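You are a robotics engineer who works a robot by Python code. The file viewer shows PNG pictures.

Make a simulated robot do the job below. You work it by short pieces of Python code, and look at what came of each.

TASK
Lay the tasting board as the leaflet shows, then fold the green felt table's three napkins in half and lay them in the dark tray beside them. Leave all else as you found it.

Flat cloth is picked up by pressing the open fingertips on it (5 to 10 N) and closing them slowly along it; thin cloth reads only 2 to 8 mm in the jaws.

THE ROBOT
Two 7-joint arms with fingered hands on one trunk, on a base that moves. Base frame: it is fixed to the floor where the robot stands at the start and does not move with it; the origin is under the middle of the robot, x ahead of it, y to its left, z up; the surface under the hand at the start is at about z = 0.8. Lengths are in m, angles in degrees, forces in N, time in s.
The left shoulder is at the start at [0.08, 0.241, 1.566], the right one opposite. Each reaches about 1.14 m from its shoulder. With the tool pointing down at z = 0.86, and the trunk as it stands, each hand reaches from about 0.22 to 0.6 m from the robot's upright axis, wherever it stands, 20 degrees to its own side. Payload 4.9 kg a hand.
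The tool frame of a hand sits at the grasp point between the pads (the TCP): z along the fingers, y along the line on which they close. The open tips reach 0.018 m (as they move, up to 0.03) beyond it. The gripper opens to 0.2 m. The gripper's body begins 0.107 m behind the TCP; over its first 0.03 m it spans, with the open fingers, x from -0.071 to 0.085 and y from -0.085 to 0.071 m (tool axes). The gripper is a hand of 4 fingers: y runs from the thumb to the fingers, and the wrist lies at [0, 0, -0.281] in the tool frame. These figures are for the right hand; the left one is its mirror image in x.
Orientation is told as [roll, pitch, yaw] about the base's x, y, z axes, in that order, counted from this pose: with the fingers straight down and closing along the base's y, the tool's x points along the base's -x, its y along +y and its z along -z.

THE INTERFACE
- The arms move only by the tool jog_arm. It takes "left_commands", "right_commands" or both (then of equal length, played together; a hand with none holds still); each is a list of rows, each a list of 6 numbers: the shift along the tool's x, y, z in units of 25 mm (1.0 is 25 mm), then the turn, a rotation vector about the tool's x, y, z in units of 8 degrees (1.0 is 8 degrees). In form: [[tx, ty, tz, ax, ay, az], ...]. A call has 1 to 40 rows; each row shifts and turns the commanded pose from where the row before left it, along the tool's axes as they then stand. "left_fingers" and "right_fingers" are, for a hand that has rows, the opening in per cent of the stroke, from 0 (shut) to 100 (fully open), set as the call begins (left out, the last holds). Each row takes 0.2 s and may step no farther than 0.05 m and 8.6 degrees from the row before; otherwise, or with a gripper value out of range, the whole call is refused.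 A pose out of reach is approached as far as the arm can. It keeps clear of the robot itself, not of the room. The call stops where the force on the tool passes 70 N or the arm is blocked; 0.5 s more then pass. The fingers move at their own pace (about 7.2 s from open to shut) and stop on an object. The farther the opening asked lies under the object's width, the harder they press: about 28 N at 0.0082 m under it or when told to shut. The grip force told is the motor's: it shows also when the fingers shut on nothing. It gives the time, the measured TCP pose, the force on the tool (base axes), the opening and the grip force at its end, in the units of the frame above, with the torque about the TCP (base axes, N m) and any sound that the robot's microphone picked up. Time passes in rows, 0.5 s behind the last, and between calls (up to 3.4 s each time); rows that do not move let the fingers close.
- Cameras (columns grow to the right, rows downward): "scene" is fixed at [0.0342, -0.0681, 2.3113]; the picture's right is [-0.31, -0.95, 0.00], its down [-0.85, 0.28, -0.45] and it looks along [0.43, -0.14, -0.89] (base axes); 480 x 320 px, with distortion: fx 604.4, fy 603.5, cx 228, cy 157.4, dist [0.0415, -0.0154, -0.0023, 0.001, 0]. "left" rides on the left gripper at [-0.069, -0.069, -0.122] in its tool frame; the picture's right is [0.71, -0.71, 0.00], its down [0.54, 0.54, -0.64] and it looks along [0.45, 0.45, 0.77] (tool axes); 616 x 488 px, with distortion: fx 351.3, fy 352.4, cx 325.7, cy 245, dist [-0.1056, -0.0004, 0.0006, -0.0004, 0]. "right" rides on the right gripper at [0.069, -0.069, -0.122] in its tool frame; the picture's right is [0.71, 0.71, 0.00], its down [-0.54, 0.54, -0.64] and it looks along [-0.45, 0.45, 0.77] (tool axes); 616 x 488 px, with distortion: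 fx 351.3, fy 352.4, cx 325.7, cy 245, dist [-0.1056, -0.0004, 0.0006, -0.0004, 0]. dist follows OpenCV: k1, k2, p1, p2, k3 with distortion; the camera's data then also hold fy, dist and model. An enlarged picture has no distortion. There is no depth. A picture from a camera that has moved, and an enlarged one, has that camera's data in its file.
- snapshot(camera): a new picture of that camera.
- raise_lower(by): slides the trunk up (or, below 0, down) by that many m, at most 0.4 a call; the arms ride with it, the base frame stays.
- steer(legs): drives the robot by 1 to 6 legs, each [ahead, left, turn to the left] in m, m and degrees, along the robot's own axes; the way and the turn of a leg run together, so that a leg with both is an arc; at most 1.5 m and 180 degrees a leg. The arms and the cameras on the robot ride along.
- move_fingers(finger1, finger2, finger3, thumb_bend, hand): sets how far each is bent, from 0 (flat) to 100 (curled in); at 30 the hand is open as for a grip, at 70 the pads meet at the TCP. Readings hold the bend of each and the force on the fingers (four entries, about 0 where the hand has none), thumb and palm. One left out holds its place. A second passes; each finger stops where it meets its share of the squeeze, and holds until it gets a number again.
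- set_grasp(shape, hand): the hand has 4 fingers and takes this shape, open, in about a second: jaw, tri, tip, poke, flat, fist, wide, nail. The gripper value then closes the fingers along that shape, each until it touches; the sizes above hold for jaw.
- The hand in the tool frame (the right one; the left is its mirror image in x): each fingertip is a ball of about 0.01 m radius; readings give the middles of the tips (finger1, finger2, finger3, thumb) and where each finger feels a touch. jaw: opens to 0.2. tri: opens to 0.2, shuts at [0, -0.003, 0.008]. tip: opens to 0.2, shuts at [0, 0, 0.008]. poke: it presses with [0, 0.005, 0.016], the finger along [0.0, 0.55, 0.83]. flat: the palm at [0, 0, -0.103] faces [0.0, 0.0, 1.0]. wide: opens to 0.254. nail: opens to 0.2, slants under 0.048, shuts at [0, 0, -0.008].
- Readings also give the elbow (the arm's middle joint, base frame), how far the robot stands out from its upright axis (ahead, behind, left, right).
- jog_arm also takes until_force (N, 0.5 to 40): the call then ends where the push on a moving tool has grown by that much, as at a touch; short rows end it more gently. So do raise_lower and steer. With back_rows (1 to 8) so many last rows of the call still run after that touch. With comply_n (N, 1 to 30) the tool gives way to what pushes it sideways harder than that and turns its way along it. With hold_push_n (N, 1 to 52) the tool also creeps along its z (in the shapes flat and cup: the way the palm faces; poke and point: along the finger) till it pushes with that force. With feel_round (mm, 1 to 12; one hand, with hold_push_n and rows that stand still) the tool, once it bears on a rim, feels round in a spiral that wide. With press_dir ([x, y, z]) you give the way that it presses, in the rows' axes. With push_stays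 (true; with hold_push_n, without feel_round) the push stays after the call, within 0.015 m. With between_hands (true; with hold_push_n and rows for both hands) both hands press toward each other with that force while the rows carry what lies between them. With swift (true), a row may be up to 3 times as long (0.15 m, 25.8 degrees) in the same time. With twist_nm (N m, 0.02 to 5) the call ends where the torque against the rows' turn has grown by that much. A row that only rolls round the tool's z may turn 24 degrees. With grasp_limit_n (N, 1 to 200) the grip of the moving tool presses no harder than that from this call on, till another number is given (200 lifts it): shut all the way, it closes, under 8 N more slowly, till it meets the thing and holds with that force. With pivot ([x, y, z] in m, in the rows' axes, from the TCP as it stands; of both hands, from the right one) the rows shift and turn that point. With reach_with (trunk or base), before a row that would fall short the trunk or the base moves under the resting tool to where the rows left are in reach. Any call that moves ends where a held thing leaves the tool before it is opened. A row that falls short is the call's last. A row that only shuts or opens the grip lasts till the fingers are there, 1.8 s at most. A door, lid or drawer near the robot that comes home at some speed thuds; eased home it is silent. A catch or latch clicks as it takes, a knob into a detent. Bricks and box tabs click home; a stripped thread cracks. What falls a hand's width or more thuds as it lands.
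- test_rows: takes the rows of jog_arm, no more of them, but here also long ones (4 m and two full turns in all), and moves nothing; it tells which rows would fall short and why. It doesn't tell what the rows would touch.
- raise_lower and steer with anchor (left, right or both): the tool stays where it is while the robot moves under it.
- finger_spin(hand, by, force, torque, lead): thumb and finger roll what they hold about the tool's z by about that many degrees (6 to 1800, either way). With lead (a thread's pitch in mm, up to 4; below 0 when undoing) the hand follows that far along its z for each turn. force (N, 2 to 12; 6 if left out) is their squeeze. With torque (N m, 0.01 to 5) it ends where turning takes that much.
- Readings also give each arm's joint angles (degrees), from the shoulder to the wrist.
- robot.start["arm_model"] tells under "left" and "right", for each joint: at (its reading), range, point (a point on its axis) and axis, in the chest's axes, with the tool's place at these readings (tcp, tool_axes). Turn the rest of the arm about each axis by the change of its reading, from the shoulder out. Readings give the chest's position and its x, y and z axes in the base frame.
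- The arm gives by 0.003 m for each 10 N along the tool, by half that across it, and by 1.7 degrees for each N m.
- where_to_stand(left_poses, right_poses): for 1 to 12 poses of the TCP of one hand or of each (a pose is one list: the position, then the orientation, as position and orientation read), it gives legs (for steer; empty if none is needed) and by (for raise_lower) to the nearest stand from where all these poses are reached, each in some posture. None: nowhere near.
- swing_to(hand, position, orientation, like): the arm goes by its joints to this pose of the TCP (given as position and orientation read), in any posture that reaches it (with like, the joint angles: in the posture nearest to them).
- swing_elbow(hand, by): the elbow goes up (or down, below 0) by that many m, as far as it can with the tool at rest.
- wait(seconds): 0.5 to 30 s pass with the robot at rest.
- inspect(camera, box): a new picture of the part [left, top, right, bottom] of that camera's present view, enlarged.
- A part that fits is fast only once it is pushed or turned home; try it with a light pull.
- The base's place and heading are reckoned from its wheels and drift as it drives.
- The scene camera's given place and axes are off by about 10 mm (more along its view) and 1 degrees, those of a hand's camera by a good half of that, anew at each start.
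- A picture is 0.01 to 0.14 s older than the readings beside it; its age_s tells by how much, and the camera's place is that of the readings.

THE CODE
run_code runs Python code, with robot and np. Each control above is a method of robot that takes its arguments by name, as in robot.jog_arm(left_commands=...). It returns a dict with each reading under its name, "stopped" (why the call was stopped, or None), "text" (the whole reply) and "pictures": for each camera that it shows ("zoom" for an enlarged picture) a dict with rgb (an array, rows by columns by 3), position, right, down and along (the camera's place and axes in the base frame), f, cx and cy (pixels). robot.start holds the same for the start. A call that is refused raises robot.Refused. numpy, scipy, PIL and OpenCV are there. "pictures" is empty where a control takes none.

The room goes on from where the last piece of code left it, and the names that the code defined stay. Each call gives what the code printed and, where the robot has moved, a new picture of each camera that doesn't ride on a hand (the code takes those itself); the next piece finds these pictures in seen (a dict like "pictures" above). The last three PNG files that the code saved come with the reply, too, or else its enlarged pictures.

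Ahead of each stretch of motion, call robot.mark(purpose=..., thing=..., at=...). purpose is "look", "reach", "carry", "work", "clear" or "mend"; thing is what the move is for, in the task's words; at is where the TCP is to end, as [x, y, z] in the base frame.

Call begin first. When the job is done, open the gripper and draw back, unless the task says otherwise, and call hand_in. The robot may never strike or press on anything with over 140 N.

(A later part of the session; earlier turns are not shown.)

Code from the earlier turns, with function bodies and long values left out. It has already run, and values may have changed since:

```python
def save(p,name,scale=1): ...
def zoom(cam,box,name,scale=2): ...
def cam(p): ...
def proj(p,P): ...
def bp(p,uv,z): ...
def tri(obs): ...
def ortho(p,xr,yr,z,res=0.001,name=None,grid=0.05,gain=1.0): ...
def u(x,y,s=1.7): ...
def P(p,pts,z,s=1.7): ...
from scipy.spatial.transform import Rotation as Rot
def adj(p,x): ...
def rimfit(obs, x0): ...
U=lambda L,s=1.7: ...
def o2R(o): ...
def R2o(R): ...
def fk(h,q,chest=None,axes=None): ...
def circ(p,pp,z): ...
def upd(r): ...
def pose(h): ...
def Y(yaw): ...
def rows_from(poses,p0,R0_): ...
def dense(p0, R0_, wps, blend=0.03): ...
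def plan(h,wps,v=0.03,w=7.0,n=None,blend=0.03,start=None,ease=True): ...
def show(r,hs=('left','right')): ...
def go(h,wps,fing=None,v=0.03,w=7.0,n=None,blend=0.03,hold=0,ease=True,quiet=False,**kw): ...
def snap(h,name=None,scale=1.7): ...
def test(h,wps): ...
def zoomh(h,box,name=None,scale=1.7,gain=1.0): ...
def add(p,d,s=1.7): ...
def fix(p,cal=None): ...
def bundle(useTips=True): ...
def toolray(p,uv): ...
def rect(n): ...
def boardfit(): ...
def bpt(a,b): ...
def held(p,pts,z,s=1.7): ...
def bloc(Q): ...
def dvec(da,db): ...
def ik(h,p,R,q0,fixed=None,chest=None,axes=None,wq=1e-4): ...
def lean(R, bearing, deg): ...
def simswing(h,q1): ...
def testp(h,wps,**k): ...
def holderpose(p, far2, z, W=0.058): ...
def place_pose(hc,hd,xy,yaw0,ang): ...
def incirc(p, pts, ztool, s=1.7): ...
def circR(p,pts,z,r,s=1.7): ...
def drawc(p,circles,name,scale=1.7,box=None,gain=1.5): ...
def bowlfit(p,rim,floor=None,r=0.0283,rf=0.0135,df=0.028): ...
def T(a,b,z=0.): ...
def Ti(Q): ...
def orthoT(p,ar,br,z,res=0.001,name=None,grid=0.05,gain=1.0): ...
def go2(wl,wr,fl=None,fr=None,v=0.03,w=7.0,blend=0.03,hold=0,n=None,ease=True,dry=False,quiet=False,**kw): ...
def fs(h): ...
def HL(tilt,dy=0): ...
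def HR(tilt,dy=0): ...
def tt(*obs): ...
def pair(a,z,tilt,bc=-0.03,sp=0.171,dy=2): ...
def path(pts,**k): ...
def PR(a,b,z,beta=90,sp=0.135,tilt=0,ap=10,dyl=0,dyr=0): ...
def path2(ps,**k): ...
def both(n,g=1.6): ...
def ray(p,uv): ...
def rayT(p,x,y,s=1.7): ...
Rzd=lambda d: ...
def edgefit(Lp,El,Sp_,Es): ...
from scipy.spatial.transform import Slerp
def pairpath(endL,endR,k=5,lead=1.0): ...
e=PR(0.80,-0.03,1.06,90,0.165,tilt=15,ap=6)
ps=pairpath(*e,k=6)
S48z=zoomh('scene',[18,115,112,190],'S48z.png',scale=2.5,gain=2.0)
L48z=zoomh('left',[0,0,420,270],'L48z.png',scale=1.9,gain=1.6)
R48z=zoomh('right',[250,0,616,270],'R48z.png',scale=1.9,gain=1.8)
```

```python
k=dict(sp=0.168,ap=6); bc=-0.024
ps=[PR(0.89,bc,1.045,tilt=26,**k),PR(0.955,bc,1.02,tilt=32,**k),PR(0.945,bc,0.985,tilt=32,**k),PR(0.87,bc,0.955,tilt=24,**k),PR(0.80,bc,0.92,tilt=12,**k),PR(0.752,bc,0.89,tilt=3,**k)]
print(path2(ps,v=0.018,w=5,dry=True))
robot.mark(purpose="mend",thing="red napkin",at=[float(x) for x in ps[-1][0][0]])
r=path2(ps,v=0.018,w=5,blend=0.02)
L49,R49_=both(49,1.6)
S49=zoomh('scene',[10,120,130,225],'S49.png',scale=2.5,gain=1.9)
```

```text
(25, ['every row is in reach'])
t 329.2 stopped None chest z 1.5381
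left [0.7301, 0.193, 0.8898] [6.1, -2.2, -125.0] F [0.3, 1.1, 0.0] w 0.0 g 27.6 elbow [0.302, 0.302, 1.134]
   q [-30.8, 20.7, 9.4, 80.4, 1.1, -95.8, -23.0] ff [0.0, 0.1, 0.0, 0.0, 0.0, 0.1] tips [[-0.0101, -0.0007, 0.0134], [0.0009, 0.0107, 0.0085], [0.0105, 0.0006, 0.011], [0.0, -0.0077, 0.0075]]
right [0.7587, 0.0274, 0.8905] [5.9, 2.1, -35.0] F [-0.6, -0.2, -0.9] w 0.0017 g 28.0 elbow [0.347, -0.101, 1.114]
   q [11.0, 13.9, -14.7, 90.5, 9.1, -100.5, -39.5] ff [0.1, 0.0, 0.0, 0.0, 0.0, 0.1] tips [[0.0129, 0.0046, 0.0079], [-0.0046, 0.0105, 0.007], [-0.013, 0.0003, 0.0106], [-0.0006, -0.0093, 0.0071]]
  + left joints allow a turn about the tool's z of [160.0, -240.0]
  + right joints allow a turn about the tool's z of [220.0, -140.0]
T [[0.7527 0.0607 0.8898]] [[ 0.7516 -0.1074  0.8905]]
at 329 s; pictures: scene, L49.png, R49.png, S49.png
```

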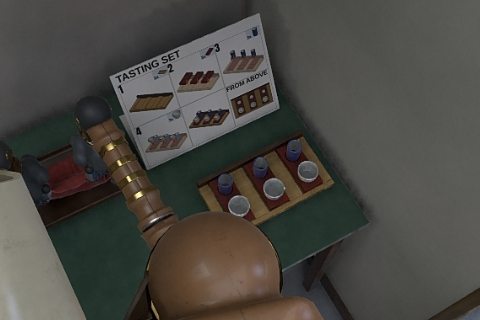

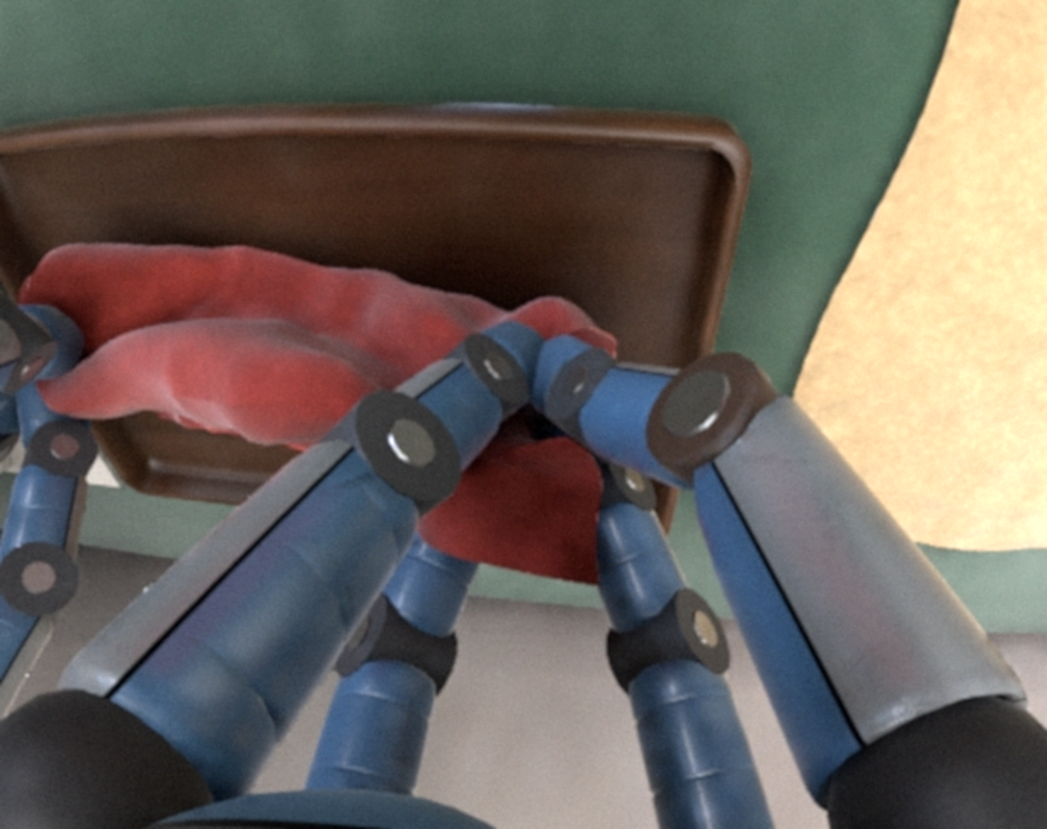

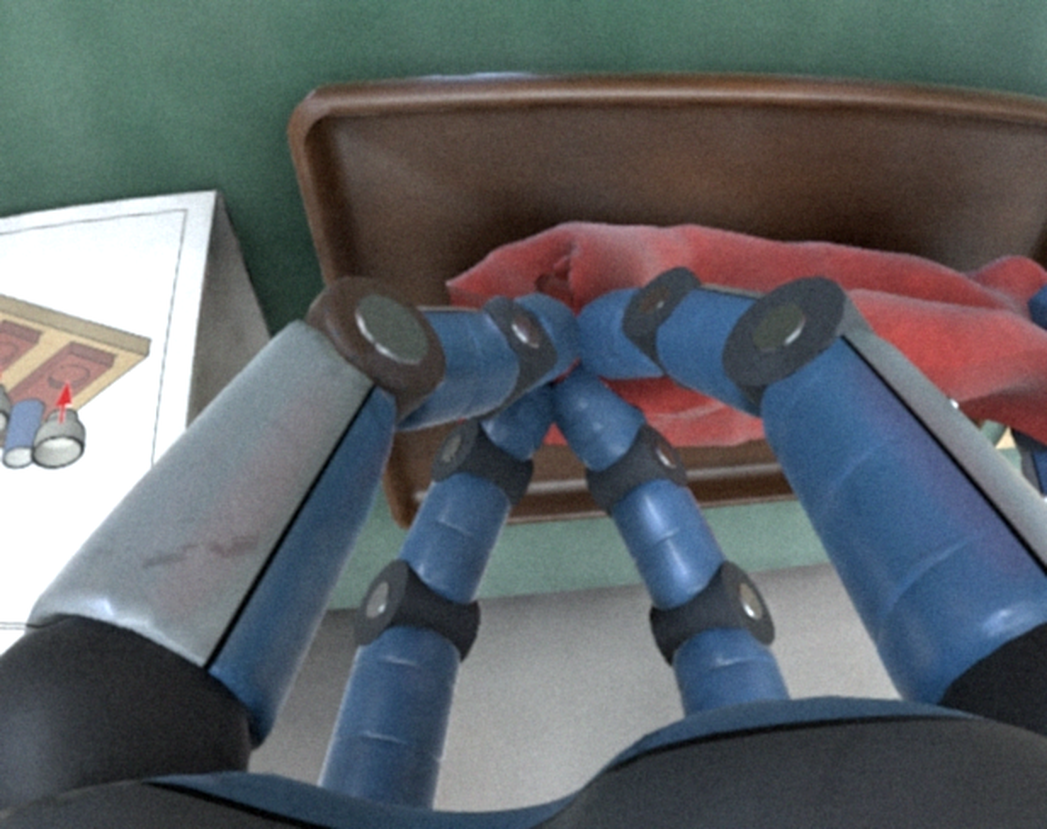

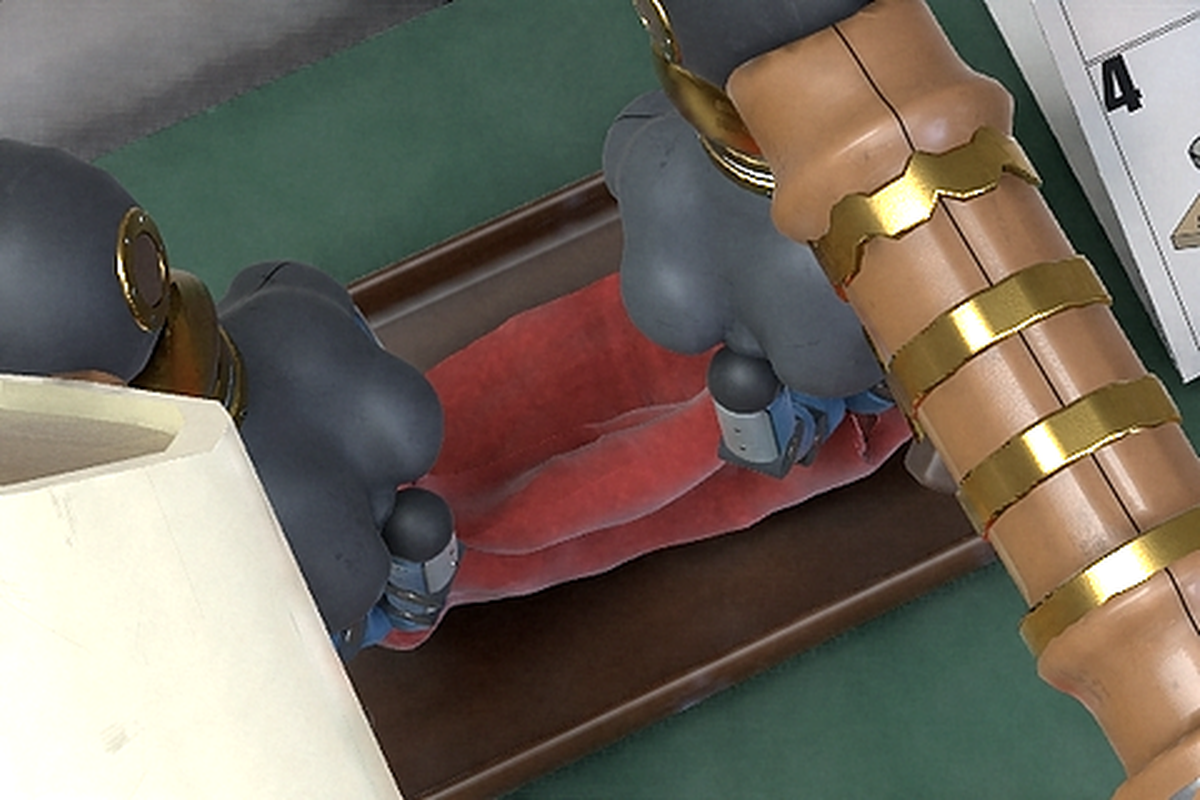

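```python
print(Ti(P(fix(S49),[(430,372),(510,318),(615,272)],0.809,s=2.5)))
print(Ti(P(fix(R49_),[(660,443),(730,444),(760,438),(545,445)],0.809)))
print(Ti(P(fix(L49),[(160,415),(230,440),(300,450)],0.809)))
R49z=zoomh('right',[230,200,470,320],'R49z.png',scale=1.8,gain=2.0)
L49z=zoomh('left',[20,180,220,300],'L49z.png',scale=1.8,gain=1.9)
print(tt((L49,(245,246),1.7),(R49_,(690,226),1.7)), tt((L49,(70,244),1.7),(R49_,(575,222),1.7)))
```

```text
[[ 0.8598  0.0229  0.809 ]
 [ 0.8663 -0.0105  0.809 ]
 [ 0.8655 -0.051   0.809 ]]
[[ 0.862  -0.0504  0.809 ]
 [ 0.8667 -0.014   0.809 ]
 [ 0.8642  0.0012  0.809 ]
 [ 0.8573 -0.1063  0.809 ]]
[[ 0.8418 -0.1448  0.809 ]
 [ 0.8561 -0.1099  0.809 ]
 [ 0.8593 -0.0717  0.809 ]]
(array([ 0.744 , -0.0556,  0.819 ]), np.float64(0.0018)) (array([ 0.7269, -0.0999,  0.8501]), np.float64(0.0017))
at 329 s; pictures: R49z.png, L49z.png
```

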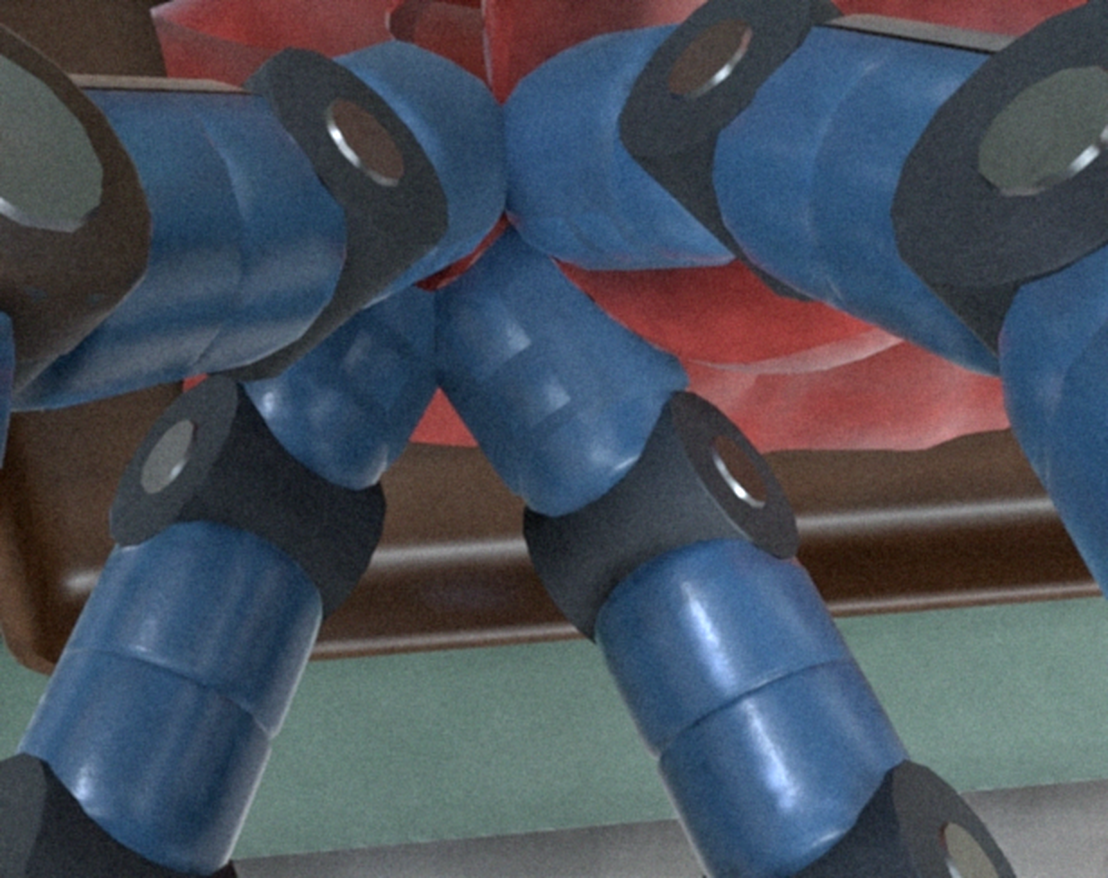

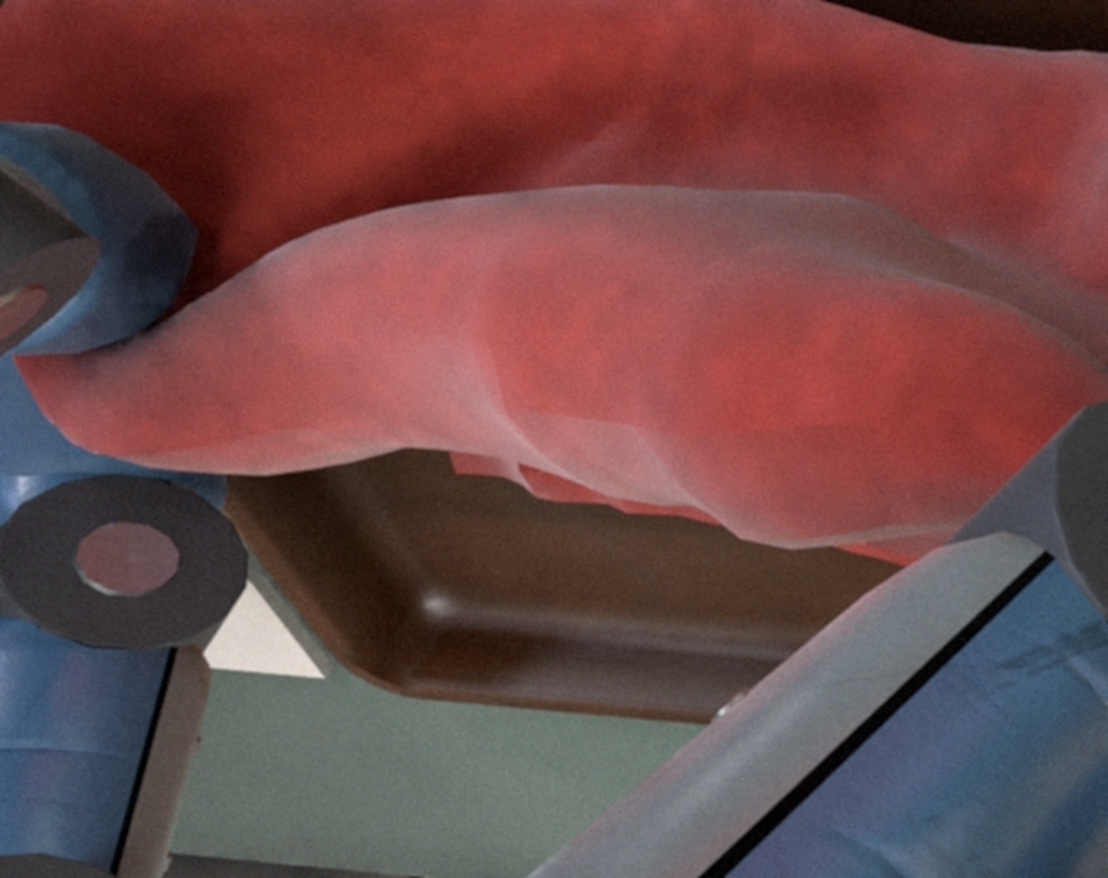

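```python
k=dict(sp=0.172,ap=6)
ps=[PR(0.785,bc,0.872,tilt=-5,**k),PR(0.808,bc,0.84,tilt=-9,**k)]
print(path2(ps,v=0.012,w=4,dry=True))
robot.mark(purpose="mend",thing="red napkin",at=[float(x) for x in ps[-1][0][0]])
r=path2(ps,v=0.012,w=4,blend=0.02)
L50,R50_=both(50,1.6)
S50=zoomh('scene',[10,115,130,215],'S50.png',scale=2.5,gain=1.9)
```

```text
(9, ['every row is in reach'])
t 331.3 stopped None chest z 1.5381
left [0.7855, 0.2043, 0.8407] [-1.8, -10.1, -124.9] F [0.3, -0.3, 0.3] w 0.0 g 28.0 elbow [0.414, 0.295, 1.21]
   q [-24.7, 37.8, 10.2, 45.9, 1.8, -89.4, -28.4] ff [0.0, 0.0, 0.1, 0.0, 0.1, 0.0] tips [[-0.0101, -0.0007, 0.0134], [0.001, 0.0118, 0.0088], [0.0105, 0.0006, 0.011], [0.0, -0.0077, 0.0075]]
right [0.8152, 0.035, 0.8399] [-1.6, 10.5, -34.6] F [-2.6, 0.3, -0.5] w 0.0017 g 28.2 elbow [0.457, -0.088, 1.17]
   q [7.6, 29.8, -14.1, 59.7, 13.8, -96.5, -40.5] ff [0.0, 0.1, 0.0, 0.0, 0.0, 0.1] tips [[0.0129, 0.0046, 0.0079], [-0.0049, 0.0108, 0.0065], [-0.013, 0.0003, 0.0106], [0.0005, -0.0078, 0.0066]]
  + left joints allow a turn about the tool's z of [150.0, -210.0]
  + right joints allow a turn about the tool's z of [230.0, -140.0]
T [[0.8093 0.062  0.8407]] [[ 0.8085 -0.1099  0.8399]]
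at 331 s; pictures: scene, L50.png, R50.png, S50.png
```

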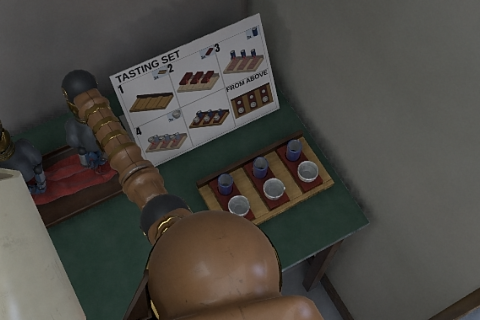

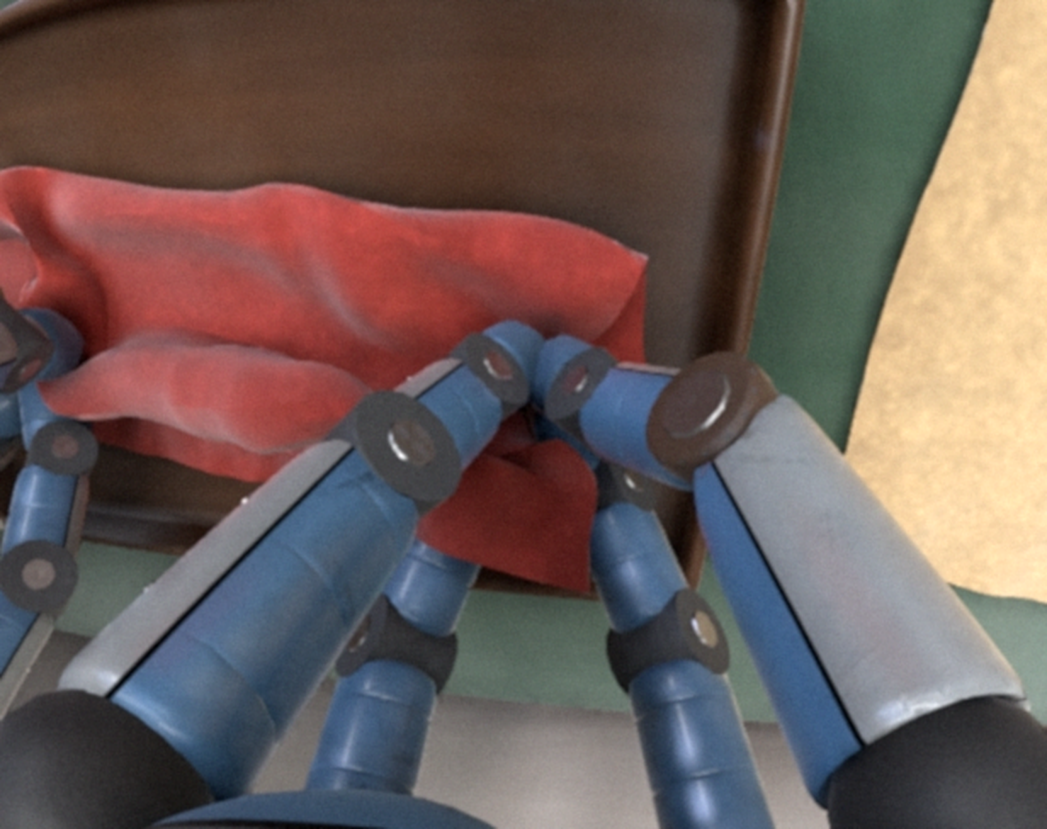

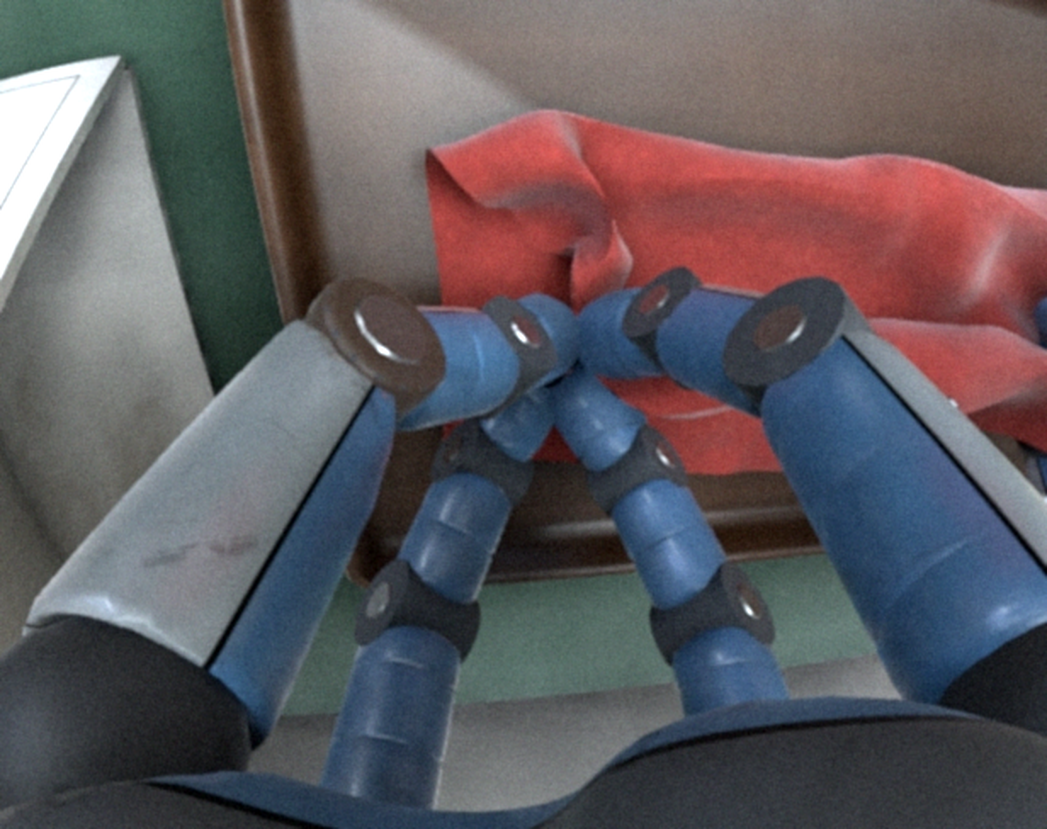

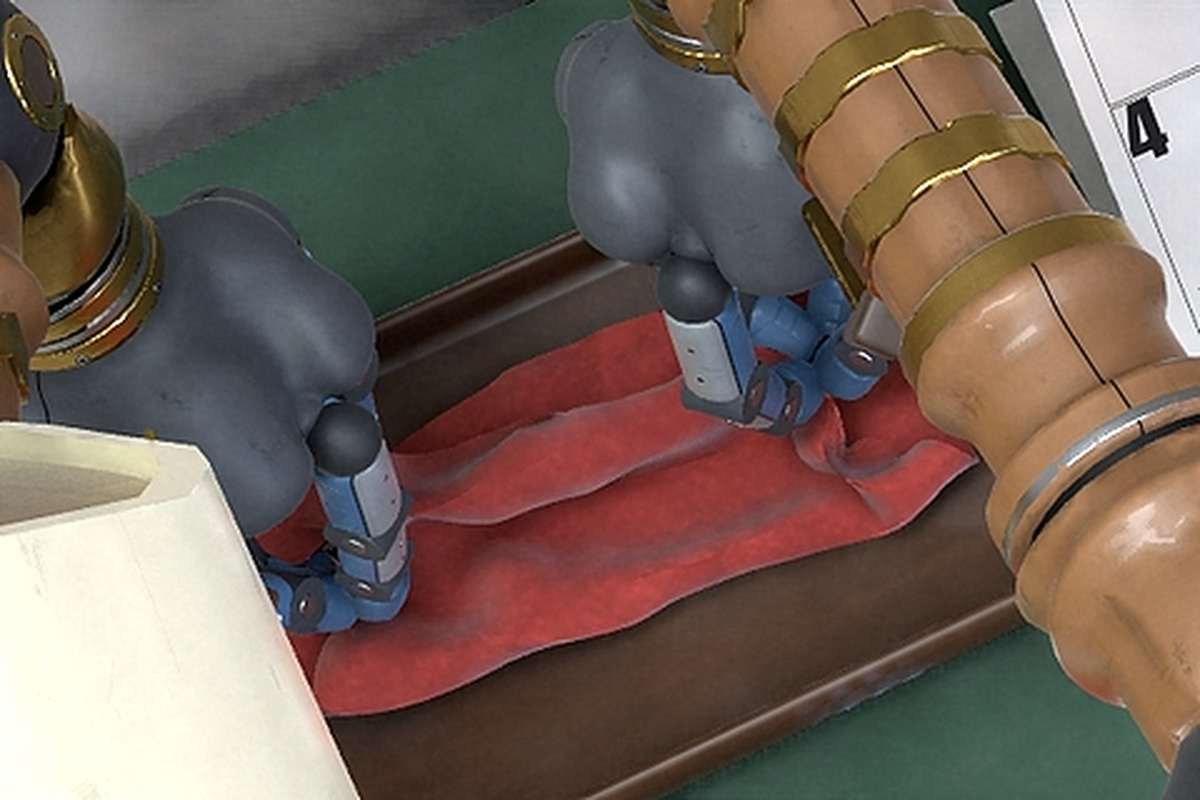

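```python
robot.mark(purpose="clear",thing="red napkin",at=[float(x) for x in T(0.812,-0.11,0.828)])
r=go('right',[(T(0.812,-0.111,0.83),HR(0))],v=0.008,w=4,quiet=True)
r=go('right',[],hold=2,hold_push_n=3,quiet=True)
r=go('right',[],hold=9,fing=28,hold_push_n=3)
r=go('left',[],hold=7,fing=22,quiet=True)
L51,R51_=both(51,1.6)
S51=zoomh('scene',[10,115,130,215],'S51.png',scale=2.5,gain=1.9)
```

```text
t 336.1 stopped None chest z 1.5381
right [0.8188, 0.0345, 0.8261] [-0.2, 0.2, -34.5] F [-1.5, -0.2, 2.1] w 0.0571 g 0.2 elbow [0.421, -0.087, 1.147]
   q [7.6, 24.4, -16.7, 67.1, 6.7, -90.6, -37.6] ff [0.0, 0.0, 0.0, 0.0, 0.0, 0.1] tips [[0.0372, 0.0003, 0.0078], [0.0005, 0.0384, 0.0083], [-0.0375, -0.0008, 0.0083], [0.0002, -0.0377, 0.0076]]
  + left_mean force [0.36, -0.65, -0.37]
  + right_mean force [-0.97, -0.01, 1.4]
  + right joints allow a turn about the tool's z of [220.0, -160.0]
at 338 s; pictures: scene, L51.png, R51.png, S51.png
```

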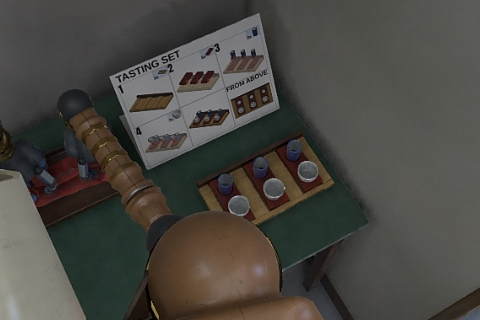

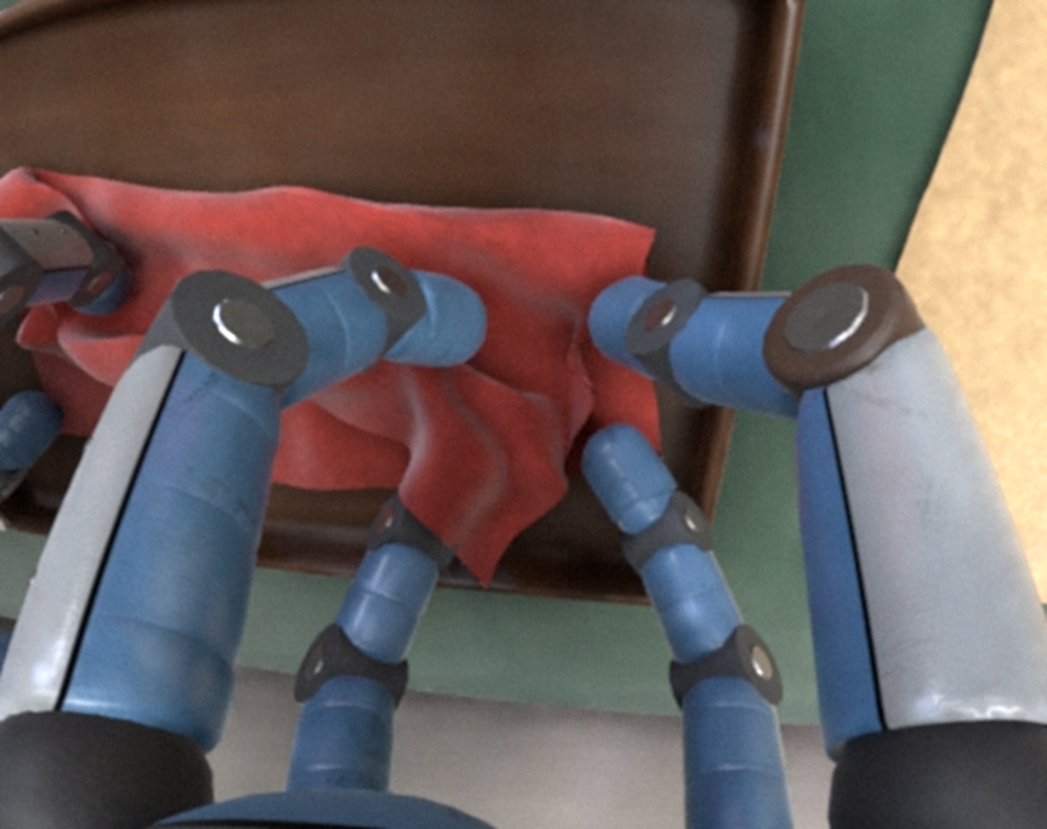

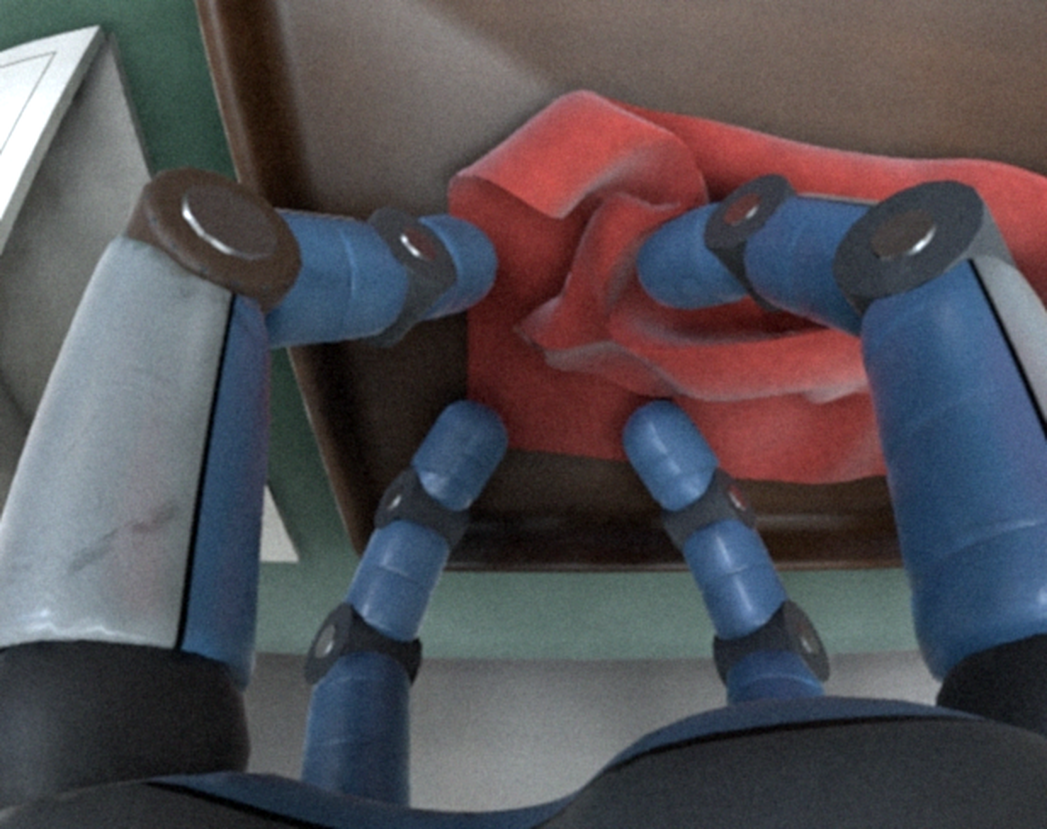

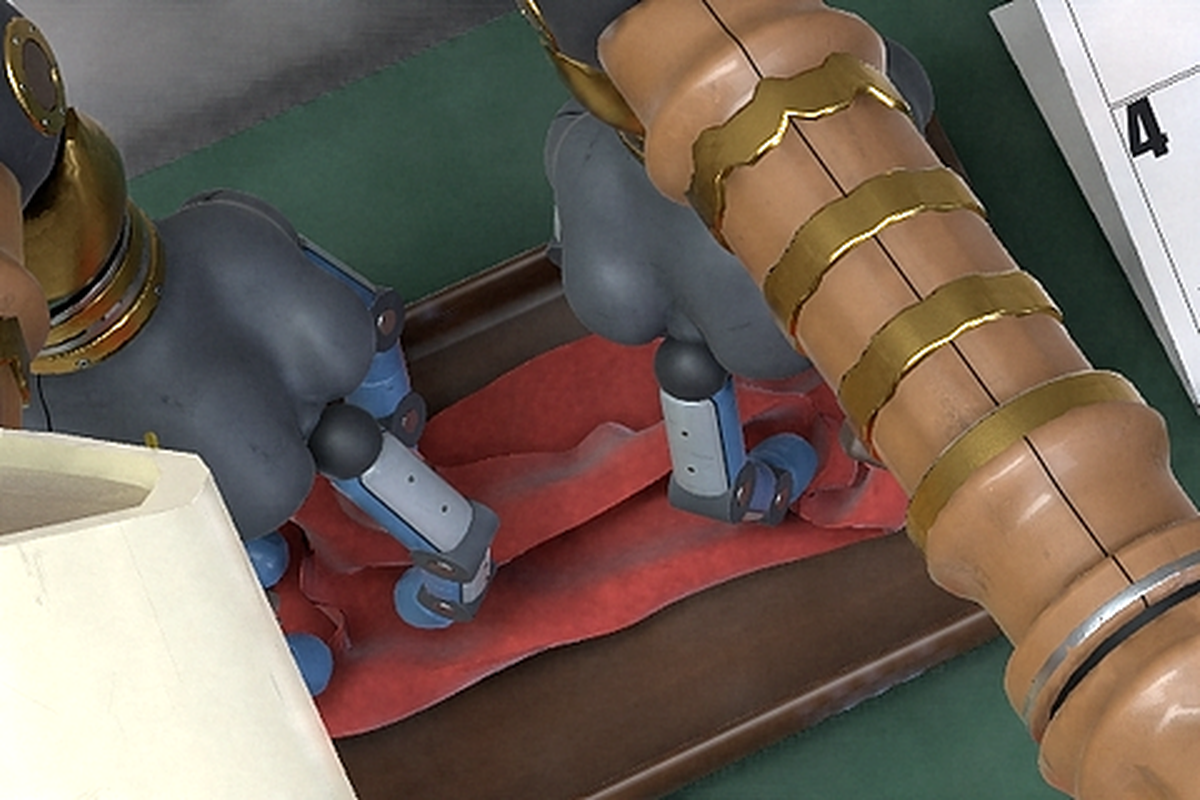

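```python
robot.mark(purpose="clear",thing="red napkin",at=[float(x) for x in T(0.86,0.075,0.89)])
k=dict(sp=0.172,ap=6)
RLv=lean(HL(4),10.2-90,6)
wl=[(T(0.825,0.066,0.838),lean(HL(-4),10.2-90,4)),(T(0.865,0.07,0.845),lean(HL(5),10.2-90,4)),(T(0.872,0.072,0.90),lean(HL(8),10.2-90,4))]
wr=[(T(0.812,-0.111,0.85),HR(0)),(T(0.825,-0.115,0.90),HR(3))]
print(go2(wl,wr,v=0.012,dry=True))
r=go2(wl,wr,fl=30,v=0.012,w=4,blend=0.012)
L52,R52_=both(52,1.6)
S52=zoomh('scene',[10,115,130,215],'S52.png',scale=2.5,gain=1.9)
```

```text
(11, ['every row is in reach'])
t 341.2 stopped None chest z 1.5375
left [0.8455, 0.2247, 0.8996] [8.2, 2.6, -124.3] F [0.5, 0.4, -0.6] w 0.0601 g 0.0 elbow [0.389, 0.295, 1.188]
   q [-25.9, 33.7, 9.4, 61.4, -3.9, -85.9, -27.0] ff [0.1, 0.0, 0.0, 0.0, 0.1, 0.0] tips [[-0.039, 0.0, 0.0078], [-0.0005, 0.0401, 0.0081], [0.0399, 0.0004, 0.0078], [-0.0003, -0.0403, 0.0077]]
right [0.832, 0.0326, 0.8985] [1.8, -2.1, -35.0] F [-2.4, 0.5, -1.3] w 0.0568 g 0.0 elbow [0.418, -0.091, 1.145]
   q [8.5, 23.9, -16.3, 77.9, 6.0, -97.9, -37.2] ff [0.1, 0.1, 0.0, 0.0, 0.0, 0.0] tips [[0.0382, 0.0, 0.0091], [0.0005, 0.0384, 0.0083], [-0.0371, -0.0004, 0.0076], [0.0002, -0.0377, 0.0076]]
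  + left joints allow a turn about the tool's z of [160.0, -220.0]
  + right joints allow a turn about the tool's z of [220.0, -170.0]
T [[0.8719 0.0714 0.8996]] [[ 0.8246 -0.1152  0.8985]]
at 341 s; pictures: scene, L52.png, R52.png, S52.png
```

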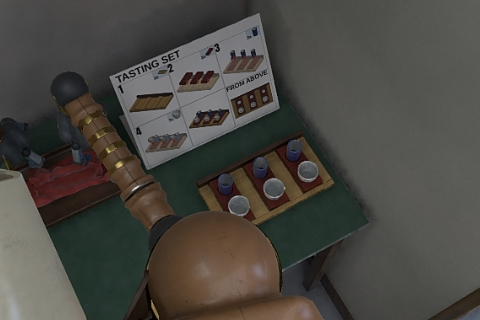

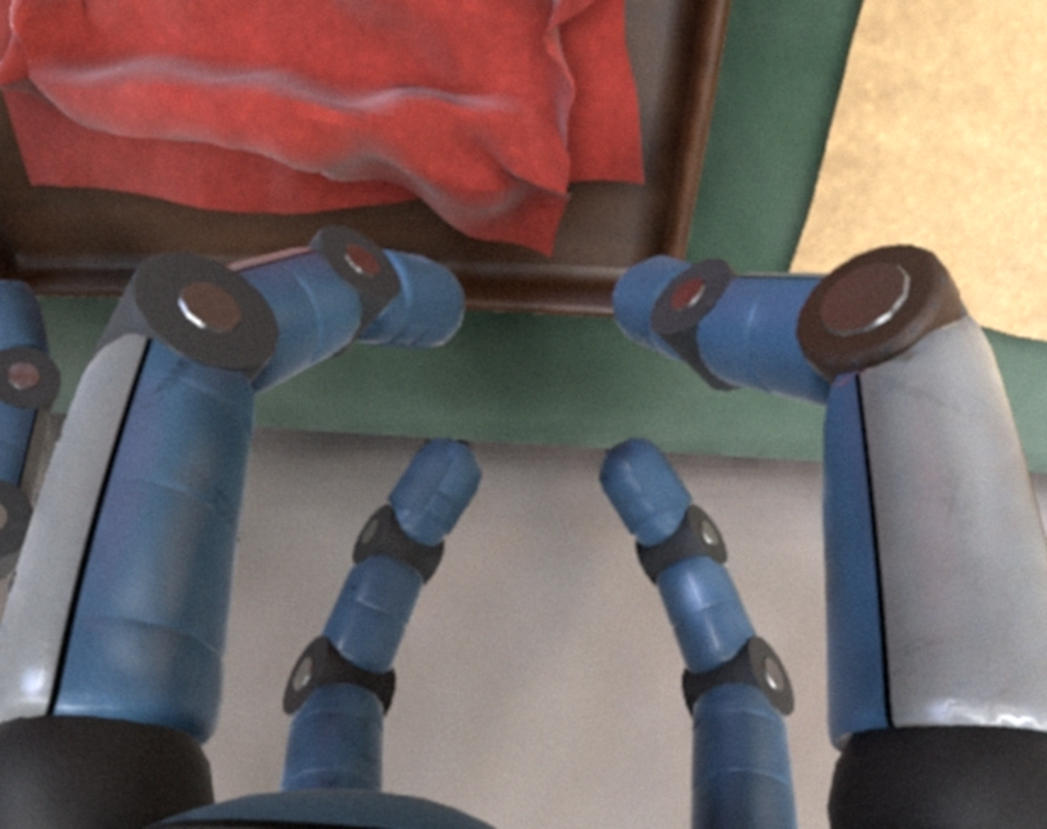

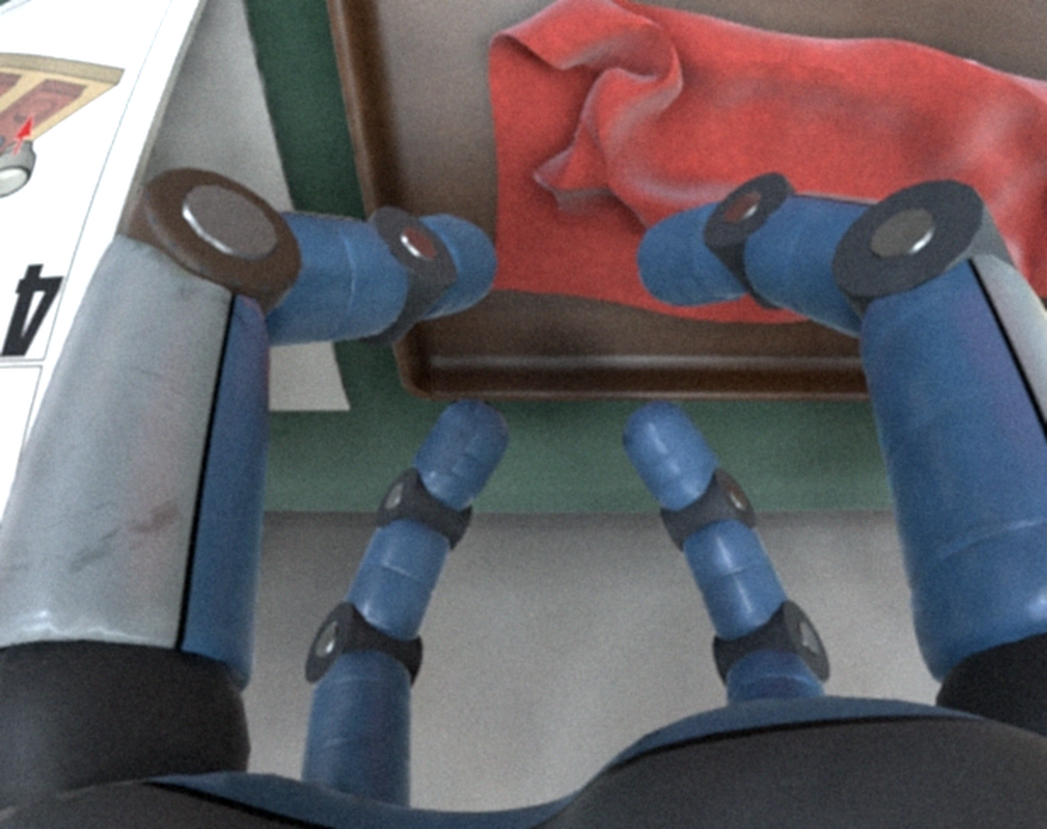

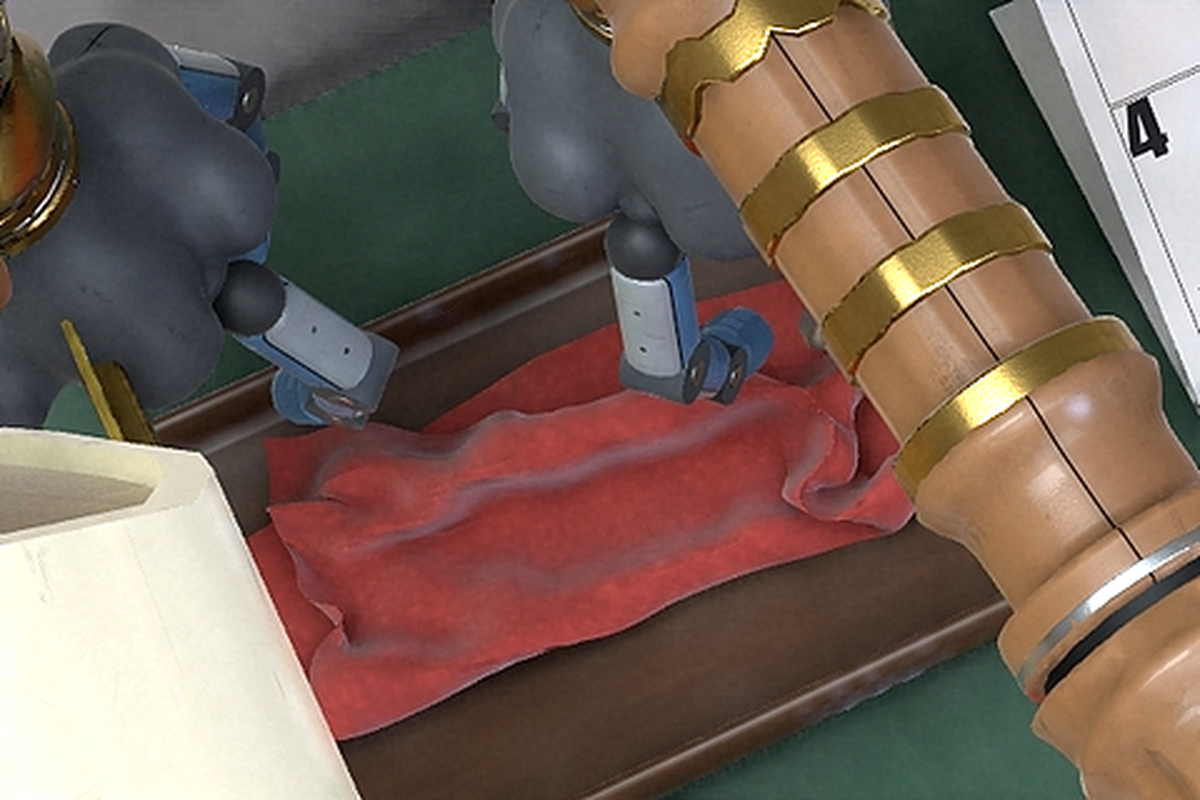

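```python
R52z=zoomh('right',[270,0,460,195],'R52z.png',scale=1.8,gain=1.8)
o=orthoT(S52,(0.70,0.91),(-0.19,0.13),0.81,res=0.0003,name='O52s.png',grid=0.02,gain=1.9)
print('upper left',tt((L52,(552,256),1.7),(S52,(265,438),2.5)))
print('lower left',Ti(P(fix(L52),[(645,184)],0.808)),'lower right',Ti(P(fix(L52),[(32,184)],0.808)),Ti(P(fix(R52_),[(497,288),(492,38)],0.808)))
print('upper right',tt((R52_,(535,175),1.7),(S52,(858,378),2.5)),tt((R52_,(535,175),1.7),(L52,(2,78),1.7)))
o=orthoT(R52_,(0.70,0.91),(-0.19,0.13),0.812,res=0.0003,name='O52r.png',grid=0.02,gain=1.7)
```

```text
upper left (array([0.879 , 0.0701, 0.8121]), np.float64(0.0016))
lower left [[0.8494 0.1014 0.808 ]] lower right [[ 0.8478 -0.1396  0.808 ]] [[ 0.8519 -0.1407  0.808 ]
 [ 0.7628 -0.1367  0.808 ]]
upper right (array([ 0.8029, -0.1206,  0.8173]), np.float64(0.0036)) (array([ 0.8026, -0.1241,  0.8155]), np.float64(0.0012))
at 341 s; pictures: R52z.png, O52s.png, O52r.png
```

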